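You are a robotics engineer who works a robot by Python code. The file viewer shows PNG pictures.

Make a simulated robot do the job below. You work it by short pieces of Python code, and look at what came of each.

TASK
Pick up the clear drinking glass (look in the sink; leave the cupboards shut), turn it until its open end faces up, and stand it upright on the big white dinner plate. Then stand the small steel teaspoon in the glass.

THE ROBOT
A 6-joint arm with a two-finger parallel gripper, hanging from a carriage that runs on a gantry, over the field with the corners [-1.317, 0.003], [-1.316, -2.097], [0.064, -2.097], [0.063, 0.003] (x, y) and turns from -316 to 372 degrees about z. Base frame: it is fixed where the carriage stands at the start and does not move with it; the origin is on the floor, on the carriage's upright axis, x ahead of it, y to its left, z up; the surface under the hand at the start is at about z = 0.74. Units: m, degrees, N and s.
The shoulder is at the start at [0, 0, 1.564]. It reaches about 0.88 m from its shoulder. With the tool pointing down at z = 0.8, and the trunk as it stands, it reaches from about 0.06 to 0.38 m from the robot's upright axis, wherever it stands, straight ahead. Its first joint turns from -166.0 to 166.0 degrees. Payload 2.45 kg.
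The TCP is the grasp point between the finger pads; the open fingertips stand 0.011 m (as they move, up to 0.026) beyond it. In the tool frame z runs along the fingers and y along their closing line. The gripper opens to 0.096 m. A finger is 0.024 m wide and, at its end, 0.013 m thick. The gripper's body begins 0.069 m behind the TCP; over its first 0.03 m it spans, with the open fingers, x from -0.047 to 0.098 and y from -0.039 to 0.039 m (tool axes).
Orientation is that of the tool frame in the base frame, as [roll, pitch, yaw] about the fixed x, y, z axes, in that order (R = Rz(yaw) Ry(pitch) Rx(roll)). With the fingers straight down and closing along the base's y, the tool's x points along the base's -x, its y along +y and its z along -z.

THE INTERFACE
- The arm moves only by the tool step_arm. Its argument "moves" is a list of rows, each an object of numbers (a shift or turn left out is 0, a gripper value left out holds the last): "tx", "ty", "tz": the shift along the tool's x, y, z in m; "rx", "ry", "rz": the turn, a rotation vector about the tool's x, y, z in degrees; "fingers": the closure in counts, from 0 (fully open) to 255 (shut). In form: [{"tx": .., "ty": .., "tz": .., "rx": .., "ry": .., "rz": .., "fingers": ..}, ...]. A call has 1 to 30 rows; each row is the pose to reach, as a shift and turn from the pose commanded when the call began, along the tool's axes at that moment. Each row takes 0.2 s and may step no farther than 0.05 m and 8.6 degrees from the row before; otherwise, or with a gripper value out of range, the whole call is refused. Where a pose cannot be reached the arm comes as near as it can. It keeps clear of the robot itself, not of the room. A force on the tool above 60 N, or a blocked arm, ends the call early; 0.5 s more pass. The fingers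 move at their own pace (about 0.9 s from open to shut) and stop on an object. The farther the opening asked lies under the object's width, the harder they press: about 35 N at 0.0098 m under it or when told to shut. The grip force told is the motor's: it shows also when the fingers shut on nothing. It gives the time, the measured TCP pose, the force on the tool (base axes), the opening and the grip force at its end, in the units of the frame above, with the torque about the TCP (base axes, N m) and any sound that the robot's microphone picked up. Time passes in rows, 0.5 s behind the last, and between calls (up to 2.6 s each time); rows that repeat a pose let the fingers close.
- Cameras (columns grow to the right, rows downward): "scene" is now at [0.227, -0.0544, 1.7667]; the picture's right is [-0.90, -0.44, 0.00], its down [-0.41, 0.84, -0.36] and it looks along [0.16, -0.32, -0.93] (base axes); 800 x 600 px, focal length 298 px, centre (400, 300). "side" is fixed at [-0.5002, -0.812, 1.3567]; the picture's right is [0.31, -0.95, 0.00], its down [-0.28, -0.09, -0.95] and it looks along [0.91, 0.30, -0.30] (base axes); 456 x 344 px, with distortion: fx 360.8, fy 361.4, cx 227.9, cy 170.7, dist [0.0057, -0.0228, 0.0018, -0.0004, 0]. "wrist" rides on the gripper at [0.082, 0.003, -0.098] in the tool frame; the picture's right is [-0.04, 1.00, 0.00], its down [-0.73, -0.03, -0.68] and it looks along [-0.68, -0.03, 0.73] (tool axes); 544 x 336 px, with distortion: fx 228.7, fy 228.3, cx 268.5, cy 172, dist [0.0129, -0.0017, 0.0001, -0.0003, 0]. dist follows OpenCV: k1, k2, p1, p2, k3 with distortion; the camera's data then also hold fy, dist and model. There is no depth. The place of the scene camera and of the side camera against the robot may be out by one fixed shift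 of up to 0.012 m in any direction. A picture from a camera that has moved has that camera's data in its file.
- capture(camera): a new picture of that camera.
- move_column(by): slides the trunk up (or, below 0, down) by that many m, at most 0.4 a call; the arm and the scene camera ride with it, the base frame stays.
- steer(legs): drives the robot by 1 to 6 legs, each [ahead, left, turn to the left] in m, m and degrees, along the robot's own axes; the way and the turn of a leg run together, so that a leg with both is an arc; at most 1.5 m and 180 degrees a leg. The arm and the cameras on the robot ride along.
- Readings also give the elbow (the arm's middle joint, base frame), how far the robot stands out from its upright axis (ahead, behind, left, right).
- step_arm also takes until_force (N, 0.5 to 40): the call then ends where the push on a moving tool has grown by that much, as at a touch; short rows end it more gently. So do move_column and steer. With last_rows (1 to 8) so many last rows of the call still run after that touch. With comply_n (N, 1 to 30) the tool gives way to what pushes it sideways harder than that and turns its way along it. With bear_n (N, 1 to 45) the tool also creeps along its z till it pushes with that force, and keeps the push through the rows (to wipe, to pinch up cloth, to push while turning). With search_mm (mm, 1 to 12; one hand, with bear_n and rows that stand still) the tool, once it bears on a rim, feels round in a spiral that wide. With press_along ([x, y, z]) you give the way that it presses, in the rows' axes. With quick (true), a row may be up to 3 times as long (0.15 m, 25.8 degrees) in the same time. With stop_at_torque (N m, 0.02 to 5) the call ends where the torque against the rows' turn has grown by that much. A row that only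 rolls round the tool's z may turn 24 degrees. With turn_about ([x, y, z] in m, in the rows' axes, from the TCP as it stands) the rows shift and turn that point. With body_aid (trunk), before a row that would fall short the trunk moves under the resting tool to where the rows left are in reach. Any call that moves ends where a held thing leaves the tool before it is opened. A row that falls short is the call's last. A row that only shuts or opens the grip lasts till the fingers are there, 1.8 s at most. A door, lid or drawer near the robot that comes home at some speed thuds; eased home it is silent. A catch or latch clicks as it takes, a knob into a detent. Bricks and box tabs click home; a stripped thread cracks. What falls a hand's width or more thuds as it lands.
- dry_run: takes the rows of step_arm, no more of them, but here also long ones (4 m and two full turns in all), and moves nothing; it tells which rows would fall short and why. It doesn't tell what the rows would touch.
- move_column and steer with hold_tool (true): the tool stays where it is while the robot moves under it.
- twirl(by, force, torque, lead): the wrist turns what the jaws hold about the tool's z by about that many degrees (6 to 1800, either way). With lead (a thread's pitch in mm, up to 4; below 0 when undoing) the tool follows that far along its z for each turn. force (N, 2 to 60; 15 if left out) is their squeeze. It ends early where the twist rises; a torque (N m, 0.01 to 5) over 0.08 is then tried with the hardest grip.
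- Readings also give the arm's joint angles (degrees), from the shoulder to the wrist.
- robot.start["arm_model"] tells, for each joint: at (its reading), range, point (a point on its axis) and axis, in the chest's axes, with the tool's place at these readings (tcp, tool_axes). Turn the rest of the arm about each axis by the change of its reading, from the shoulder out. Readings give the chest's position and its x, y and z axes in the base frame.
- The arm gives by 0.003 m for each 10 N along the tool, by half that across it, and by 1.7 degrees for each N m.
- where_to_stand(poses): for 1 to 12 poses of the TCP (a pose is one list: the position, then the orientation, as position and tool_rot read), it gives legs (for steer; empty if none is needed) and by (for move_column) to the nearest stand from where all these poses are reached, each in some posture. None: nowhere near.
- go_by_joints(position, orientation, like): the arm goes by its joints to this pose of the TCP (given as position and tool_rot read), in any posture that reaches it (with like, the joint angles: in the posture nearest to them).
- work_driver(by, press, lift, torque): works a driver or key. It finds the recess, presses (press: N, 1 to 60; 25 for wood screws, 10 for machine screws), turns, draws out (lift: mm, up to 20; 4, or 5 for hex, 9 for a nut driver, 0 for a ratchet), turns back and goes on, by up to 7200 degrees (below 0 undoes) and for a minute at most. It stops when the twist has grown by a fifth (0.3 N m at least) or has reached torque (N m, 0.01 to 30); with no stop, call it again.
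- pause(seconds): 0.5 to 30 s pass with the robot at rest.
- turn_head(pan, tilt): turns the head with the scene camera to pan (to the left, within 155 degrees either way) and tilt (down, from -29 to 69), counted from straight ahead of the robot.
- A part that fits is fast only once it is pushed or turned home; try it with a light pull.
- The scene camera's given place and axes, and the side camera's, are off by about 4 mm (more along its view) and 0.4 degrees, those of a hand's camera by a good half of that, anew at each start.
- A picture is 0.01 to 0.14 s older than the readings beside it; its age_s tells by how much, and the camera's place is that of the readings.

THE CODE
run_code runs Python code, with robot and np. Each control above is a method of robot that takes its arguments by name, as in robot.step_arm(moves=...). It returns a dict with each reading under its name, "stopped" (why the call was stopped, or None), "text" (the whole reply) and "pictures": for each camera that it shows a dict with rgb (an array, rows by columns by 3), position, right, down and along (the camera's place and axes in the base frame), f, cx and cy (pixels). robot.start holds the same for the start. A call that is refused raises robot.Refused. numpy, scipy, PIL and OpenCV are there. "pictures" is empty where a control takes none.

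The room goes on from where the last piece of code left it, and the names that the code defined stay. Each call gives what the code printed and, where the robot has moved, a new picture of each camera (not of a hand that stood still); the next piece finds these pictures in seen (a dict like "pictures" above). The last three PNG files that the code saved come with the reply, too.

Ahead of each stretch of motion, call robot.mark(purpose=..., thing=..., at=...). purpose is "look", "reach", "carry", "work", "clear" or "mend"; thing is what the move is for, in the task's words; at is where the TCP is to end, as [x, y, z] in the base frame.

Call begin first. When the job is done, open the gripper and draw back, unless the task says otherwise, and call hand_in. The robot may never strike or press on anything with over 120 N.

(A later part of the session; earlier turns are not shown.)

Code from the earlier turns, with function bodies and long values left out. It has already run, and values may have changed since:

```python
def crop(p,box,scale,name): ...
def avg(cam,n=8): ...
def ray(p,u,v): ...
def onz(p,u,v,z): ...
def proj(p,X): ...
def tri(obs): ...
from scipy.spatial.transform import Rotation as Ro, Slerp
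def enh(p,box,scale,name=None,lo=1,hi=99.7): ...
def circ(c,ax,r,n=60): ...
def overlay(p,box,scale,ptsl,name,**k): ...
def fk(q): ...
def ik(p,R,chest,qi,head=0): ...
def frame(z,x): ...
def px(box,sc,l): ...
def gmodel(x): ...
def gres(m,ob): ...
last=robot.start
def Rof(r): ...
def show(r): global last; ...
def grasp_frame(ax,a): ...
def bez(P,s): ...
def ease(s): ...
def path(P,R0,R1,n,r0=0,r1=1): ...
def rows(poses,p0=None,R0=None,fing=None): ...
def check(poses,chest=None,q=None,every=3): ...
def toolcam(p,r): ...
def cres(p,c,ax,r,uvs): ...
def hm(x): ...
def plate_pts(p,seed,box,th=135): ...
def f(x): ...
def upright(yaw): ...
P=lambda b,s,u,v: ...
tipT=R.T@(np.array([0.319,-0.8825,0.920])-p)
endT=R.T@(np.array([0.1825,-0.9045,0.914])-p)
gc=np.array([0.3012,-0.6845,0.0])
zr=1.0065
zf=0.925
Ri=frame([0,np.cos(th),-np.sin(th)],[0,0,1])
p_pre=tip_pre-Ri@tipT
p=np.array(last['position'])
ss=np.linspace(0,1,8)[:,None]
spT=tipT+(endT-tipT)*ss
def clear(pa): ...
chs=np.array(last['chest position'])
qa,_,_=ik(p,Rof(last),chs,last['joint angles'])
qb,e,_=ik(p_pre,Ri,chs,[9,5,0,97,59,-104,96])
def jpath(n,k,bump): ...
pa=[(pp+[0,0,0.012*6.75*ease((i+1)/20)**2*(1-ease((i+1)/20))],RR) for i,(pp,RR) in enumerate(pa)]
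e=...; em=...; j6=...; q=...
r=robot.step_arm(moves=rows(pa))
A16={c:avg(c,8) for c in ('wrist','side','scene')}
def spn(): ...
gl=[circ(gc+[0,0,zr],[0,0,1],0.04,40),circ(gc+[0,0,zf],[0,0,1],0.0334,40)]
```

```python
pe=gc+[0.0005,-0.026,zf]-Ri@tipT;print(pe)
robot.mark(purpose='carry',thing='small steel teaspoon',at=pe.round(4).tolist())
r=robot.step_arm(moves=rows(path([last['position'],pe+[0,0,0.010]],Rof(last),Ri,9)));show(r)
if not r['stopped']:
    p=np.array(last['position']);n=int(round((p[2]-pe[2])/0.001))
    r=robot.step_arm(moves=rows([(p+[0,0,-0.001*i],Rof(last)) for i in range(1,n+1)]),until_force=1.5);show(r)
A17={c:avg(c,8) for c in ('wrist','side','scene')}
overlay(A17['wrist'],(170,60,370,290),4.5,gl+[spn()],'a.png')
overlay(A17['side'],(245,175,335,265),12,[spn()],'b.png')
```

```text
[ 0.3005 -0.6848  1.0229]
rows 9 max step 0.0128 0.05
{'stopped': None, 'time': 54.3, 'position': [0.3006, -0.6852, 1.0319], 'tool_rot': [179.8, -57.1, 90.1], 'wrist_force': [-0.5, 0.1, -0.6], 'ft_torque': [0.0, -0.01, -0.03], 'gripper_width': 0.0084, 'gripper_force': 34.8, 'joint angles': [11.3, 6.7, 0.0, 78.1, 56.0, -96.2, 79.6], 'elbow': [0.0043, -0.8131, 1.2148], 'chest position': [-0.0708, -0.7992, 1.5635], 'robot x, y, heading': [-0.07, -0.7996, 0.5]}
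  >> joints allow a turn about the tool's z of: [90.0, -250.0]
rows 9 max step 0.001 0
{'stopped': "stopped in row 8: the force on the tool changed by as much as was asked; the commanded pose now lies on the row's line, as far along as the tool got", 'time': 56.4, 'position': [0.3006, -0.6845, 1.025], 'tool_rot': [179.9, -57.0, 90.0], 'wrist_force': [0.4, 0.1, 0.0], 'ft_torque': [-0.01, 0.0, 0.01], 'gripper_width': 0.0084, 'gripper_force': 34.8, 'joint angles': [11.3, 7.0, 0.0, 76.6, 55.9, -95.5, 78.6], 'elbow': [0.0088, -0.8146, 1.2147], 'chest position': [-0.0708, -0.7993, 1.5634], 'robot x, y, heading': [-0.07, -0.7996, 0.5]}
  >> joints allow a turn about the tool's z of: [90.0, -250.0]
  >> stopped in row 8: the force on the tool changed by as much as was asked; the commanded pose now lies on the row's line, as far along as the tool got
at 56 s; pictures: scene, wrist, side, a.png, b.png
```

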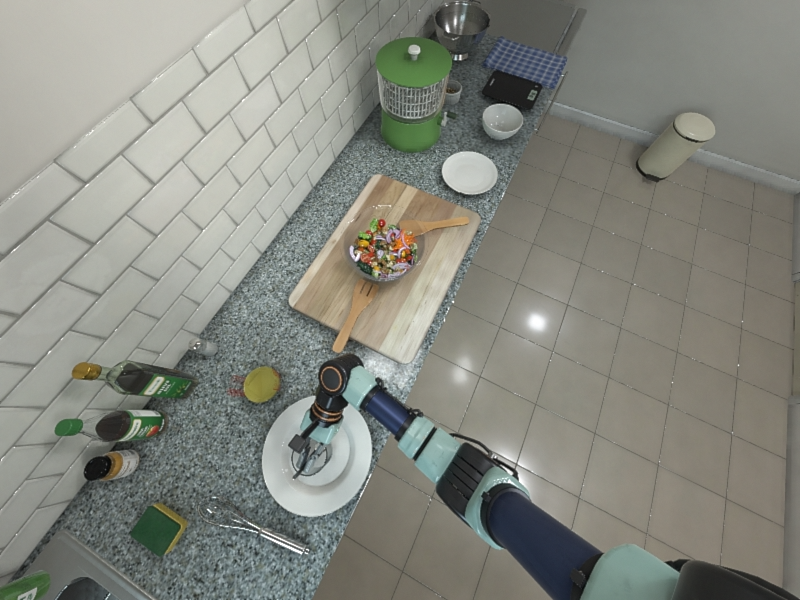

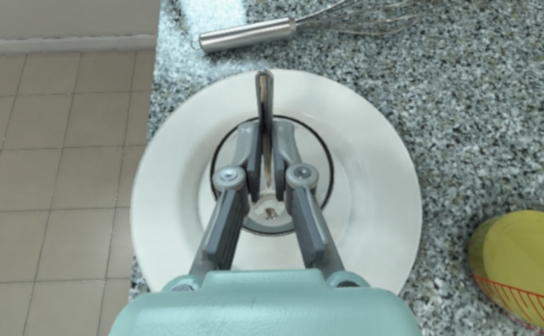

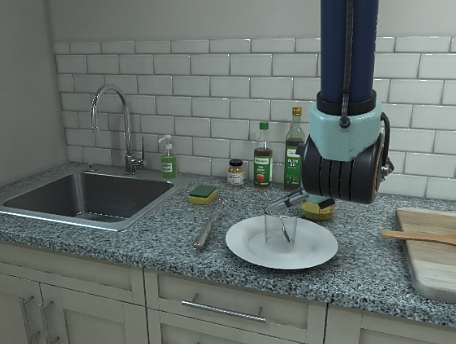

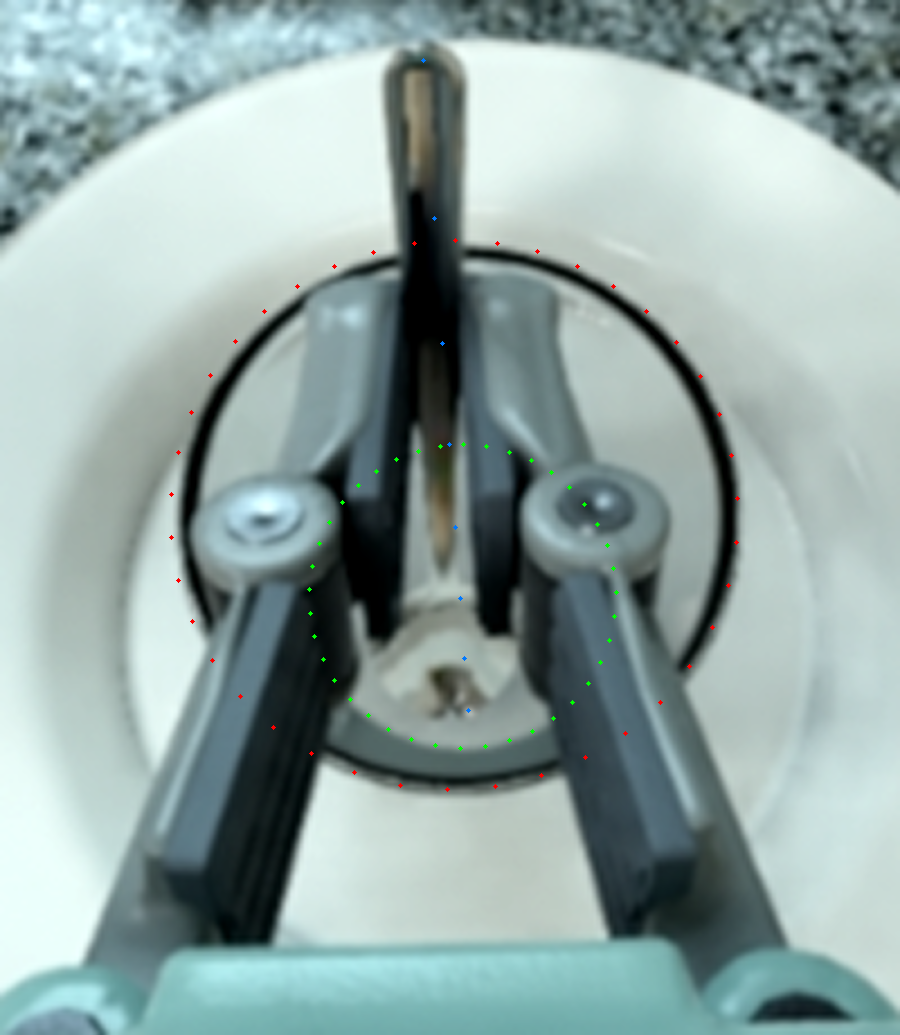

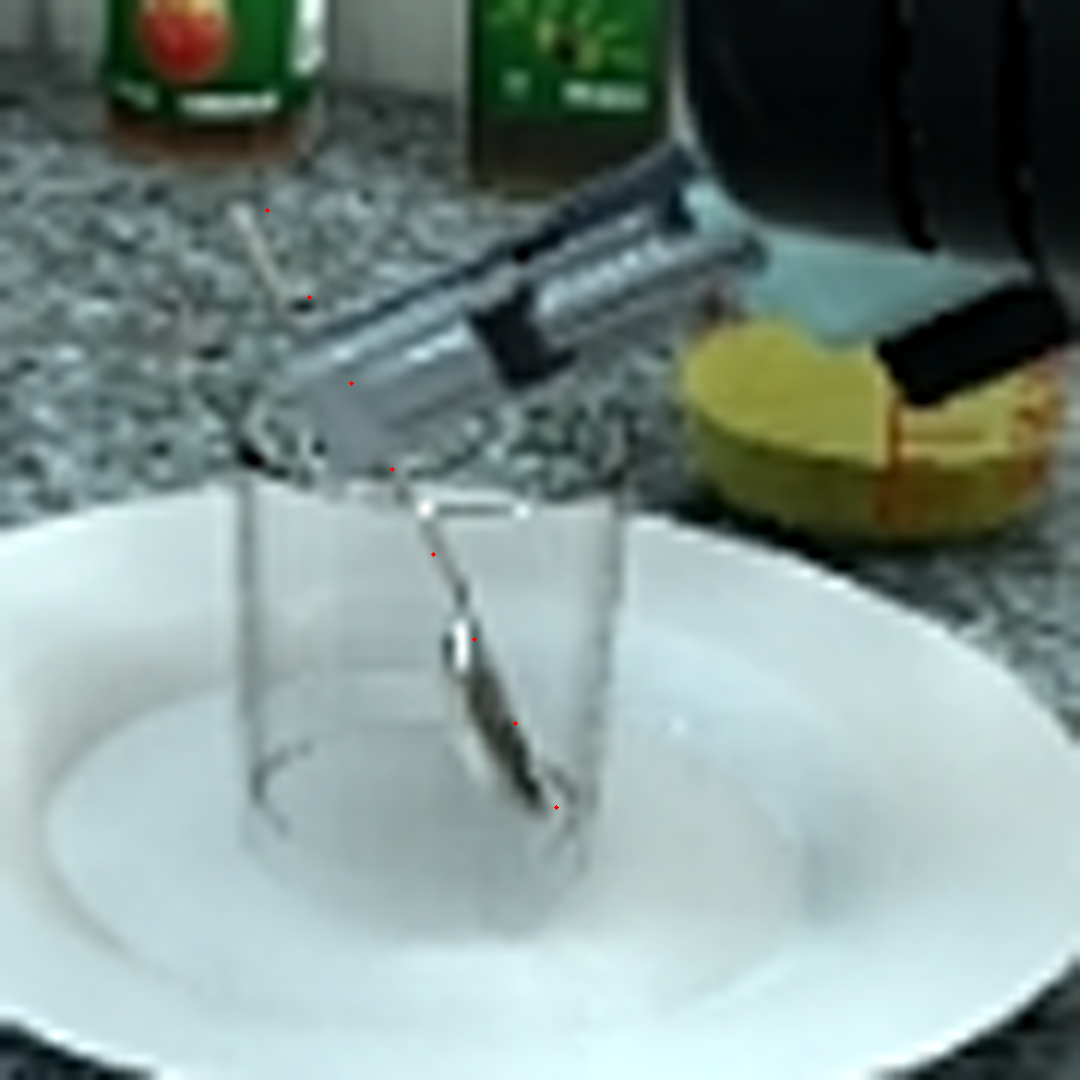

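```python
p=np.array(last['position']);pf=p+[-0.06,-0.075,0.105]
Rf=Ro.from_euler('z',-20,degrees=True).as_matrix()@Rof(last)
pa=path([p,p+[0,-0.03,0.035],p+[-0.01,-0.055,0.075],pf],Rof(last),Rf,11,0.35,1)
check(pa,every=2)
robot.mark(purpose='clear',thing='small steel teaspoon',at=pf.round(4).tolist())
r=robot.step_arm(moves=[dict(fingers=206)]);show(r)
A18={c:avg(c,4) for c in ('wrist','side')}
enh(A18['wrist'],(170,20,370,290),4,'a.png');enh(A18['side'],(240,175,330,265),12,'b.png')
```

```text
0 [ 0.3   -0.69   1.031] [ 12.   7.   0.  78.  56. -97.  79.] err 0.0 elb [ 0.007 -0.815  1.217] j5 [ 0.098 -0.834  1.171] wr [ 0.3   -0.875  1.152]
2 [ 0.299 -0.704  1.05 ] [  14.    7.    0.   82.   56. -100.   81.] err 0.0 elb [ 0.004 -0.818  1.216] j5 [ 0.098 -0.841  1.177] wr [ 0.298 -0.89   1.17 ]
4 [ 0.292 -0.721  1.073] [  17.    5.    0.   88.   57. -104.   85.] err 0.0 elb [-0.008 -0.818  1.214] j5 [ 0.087 -0.847  1.183] wr [ 0.284 -0.907  1.194]
6 [ 0.278 -0.738  1.097] [  21.    0.    0.   98.   58. -105.   90.] err 0.0 elb [-0.036 -0.813  1.21 ] j5 [ 0.059 -0.849  1.188] wr [ 0.25  -0.922  1.218]
8 [ 0.259 -0.751  1.117] [  25.   -5.    0.  108.   59. -105.   95.] err 0.0 elb [-0.067 -0.801  1.208] j5 [ 0.026 -0.845  1.193] wr [ 0.209 -0.93   1.238]
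10 [ 0.241 -0.76   1.13 ] [  29.   -9.    0.  114.   59. -105.   98.] err 0.0 elb [-0.09  -0.789  1.208] j5 [ 0.001 -0.838  1.198] wr [ 0.177 -0.934  1.251]
{'stopped': None, 'time': 57.0, 'position': [0.2984, -0.6847, 1.0258], 'tool_rot': [179.9, -57.0, 90.0], 'wrist_force': [0.8, 0.0, 0.0], 'ft_torque': [0.0, -0.04, 0.0], 'gripper_width': 0.0181, 'gripper_force': 0.1, 'joint angles': [11.4, 6.8, 0.0, 76.8, 55.8, -95.6, 78.6], 'elbow': [0.0063, -0.8134, 1.2176], 'chest position': [-0.0708, -0.7992, 1.5635], 'robot x, y, heading': [-0.07, -0.7995, 0.5]}
  >> mean force: [-0.05, 0.1, 0.17]
  >> joints allow a turn about the tool's z of: [90.0, -250.0]
at 57 s; pictures: scene, wrist, side, a.png, b.png
```

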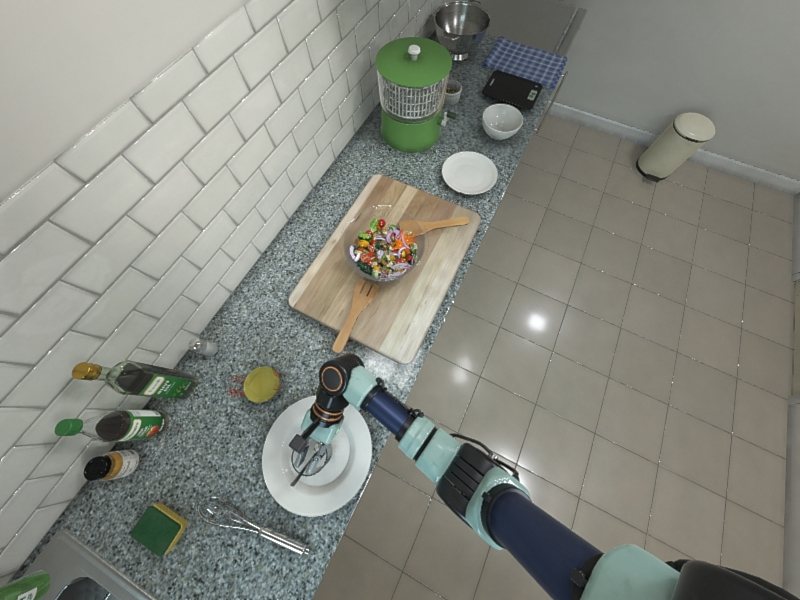

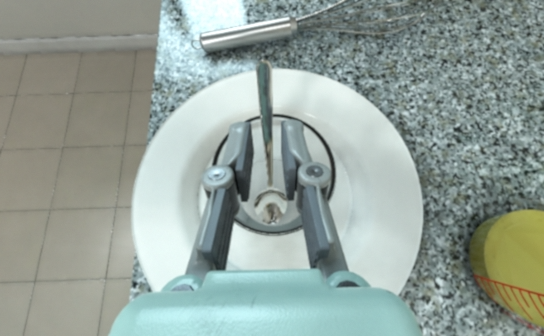

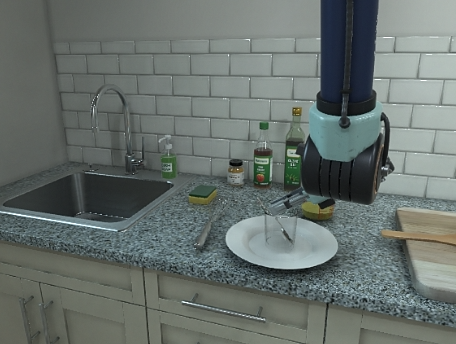

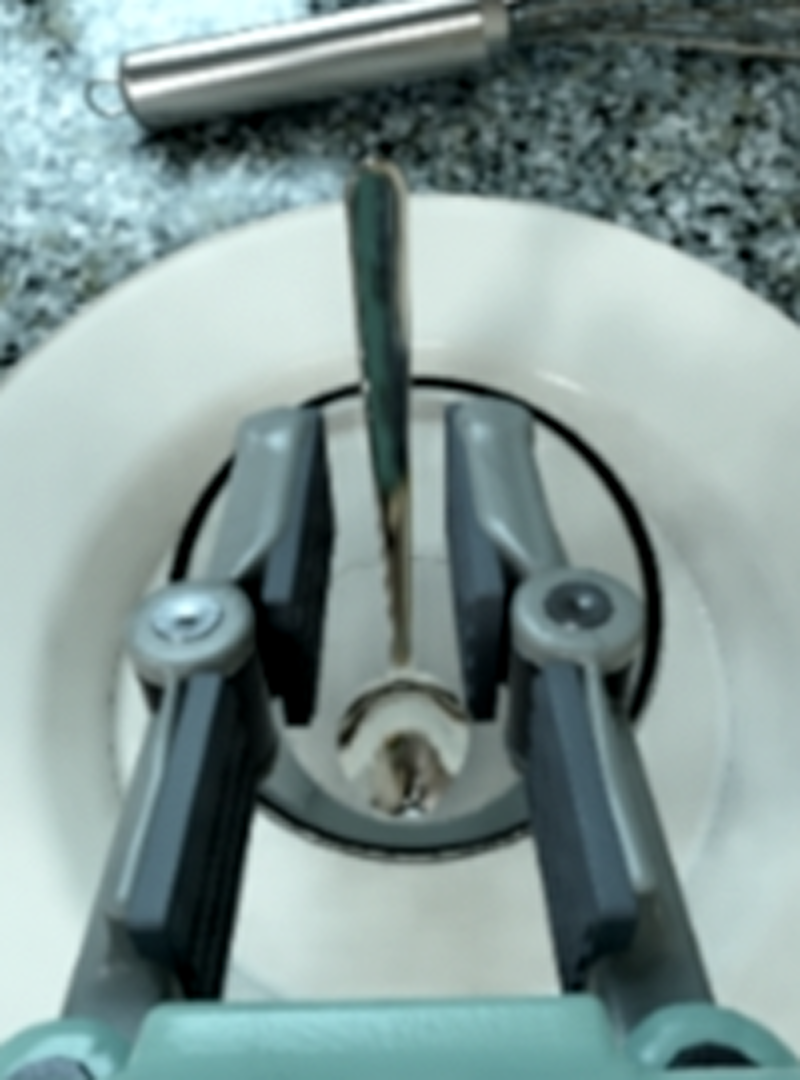

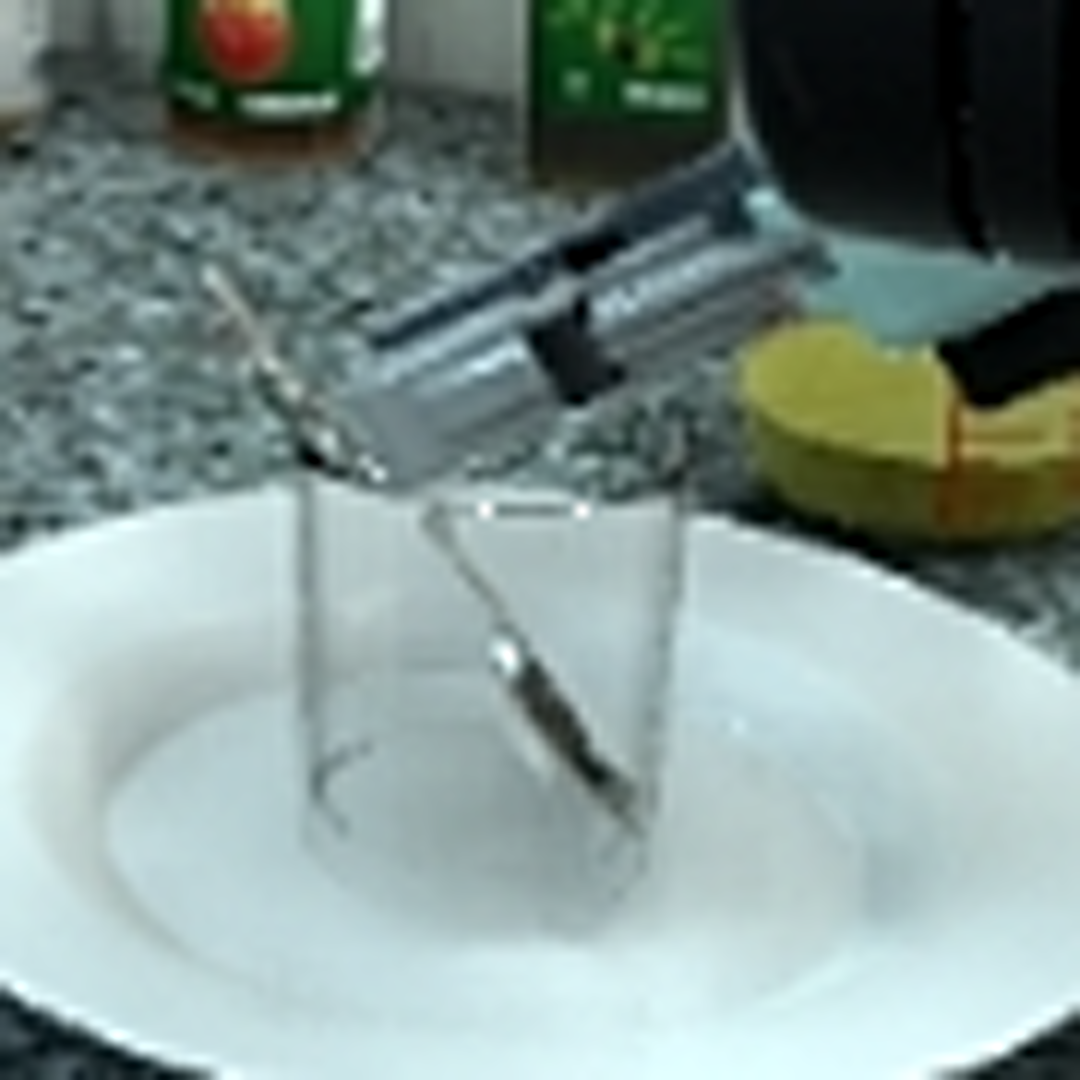

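```python
robot.mark(purpose='clear',thing='small steel teaspoon',at=pf.round(4).tolist())
r=robot.step_arm(moves=rows(pa,fing=[None]*5+[0]*6));show(r)
A19={c:avg(c,8) for c in ('wrist','side','scene')}
enh(A19['side'],(220,175,350,280),9,'a.png');enh(A19['scene'],(250,380,390,530),7,'b.png')
```

```text
rows 11 max step 0.0163 3.48
{'stopped': None, 'time': 59.7, 'position': [0.2423, -0.7596, 1.1295], 'tool_rot': [-179.8, -57.0, 69.9], 'wrist_force': [-0.3, -0.6, -0.1], 'ft_torque': [0.0, -0.03, 0.01], 'gripper_width': 0.0961, 'gripper_force': 0.1, 'joint angles': [28.8, -8.9, 0.0, 113.7, 59.2, -105.1, 98.1], 'elbow': [-0.0832, -0.7905, 1.2085], 'chest position': [-0.0708, -0.7992, 1.5635], 'robot x, y, heading': [-0.07, -0.7995, 0.5]}
  >> joints allow a turn about the tool's z of: [70.0, -270.0]
at 60 s; pictures: scene, wrist, side, a.png, b.png
```

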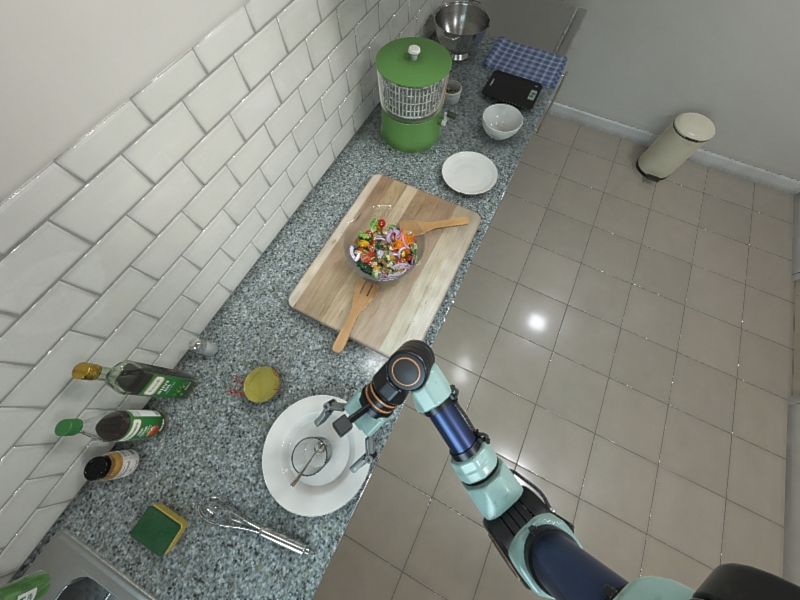

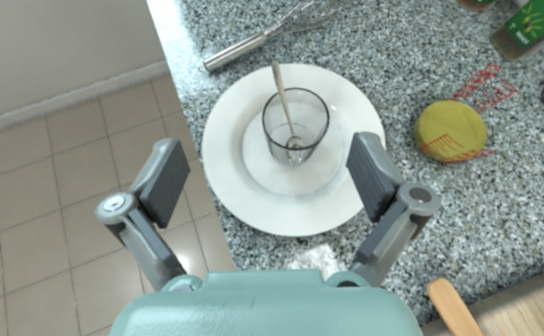

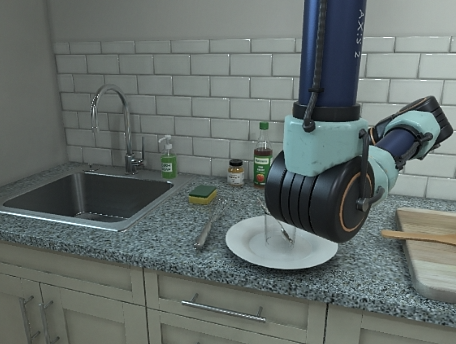

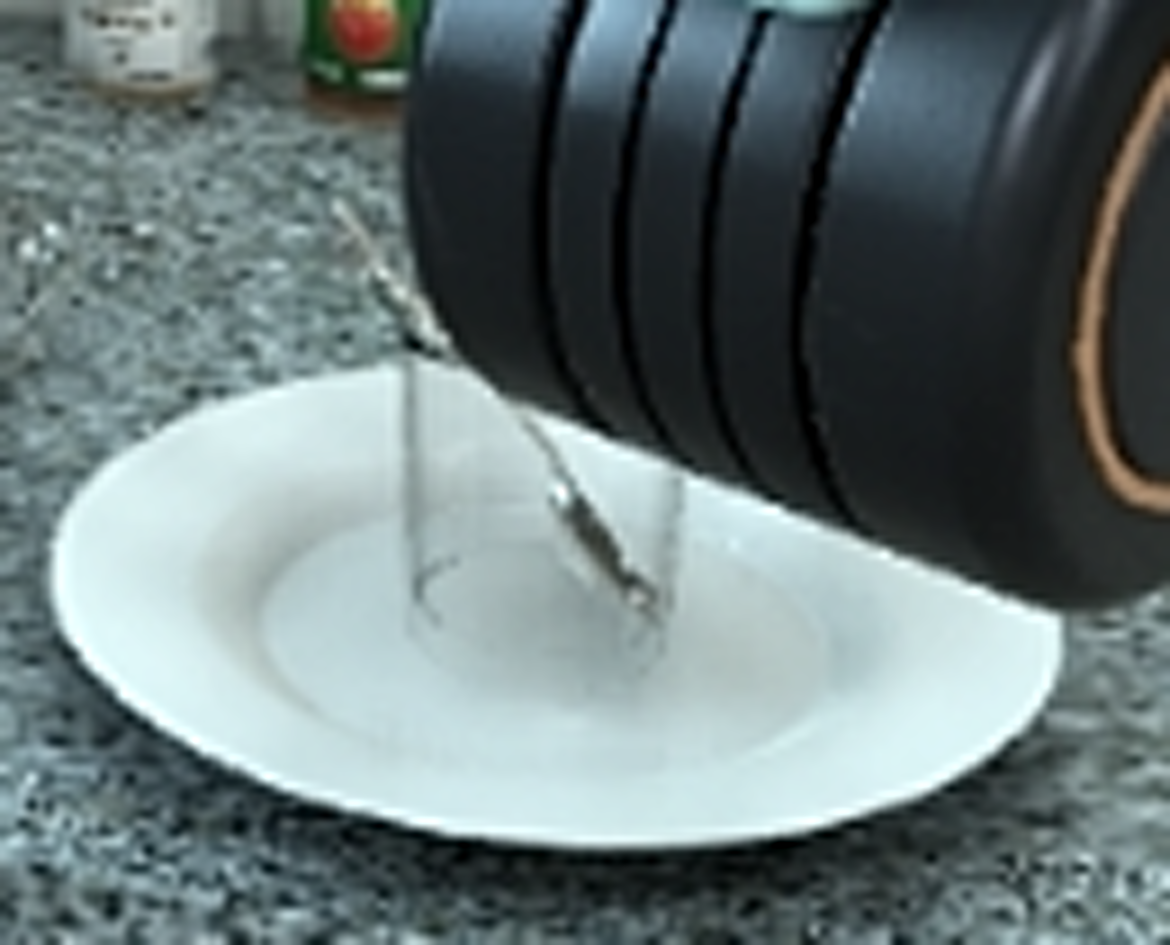

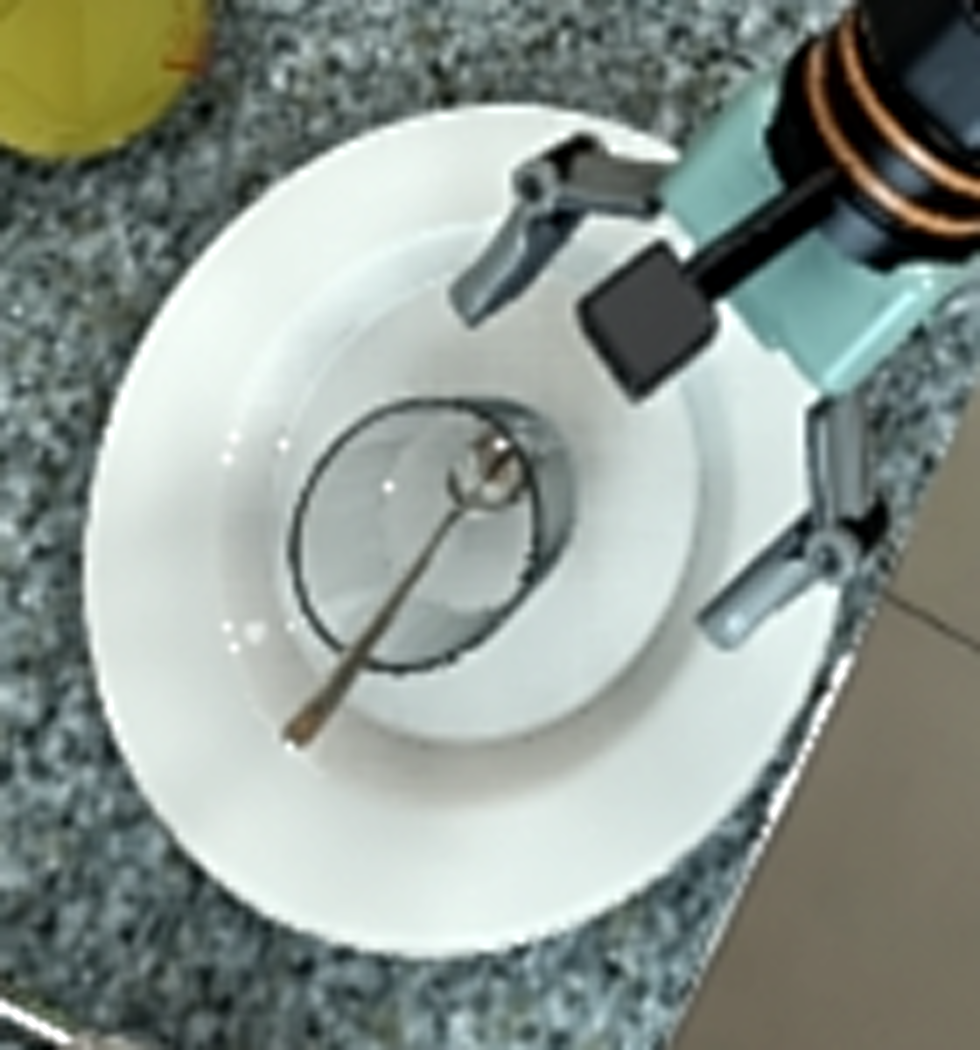

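Request:
hand_in()

```text
Handed in.
```

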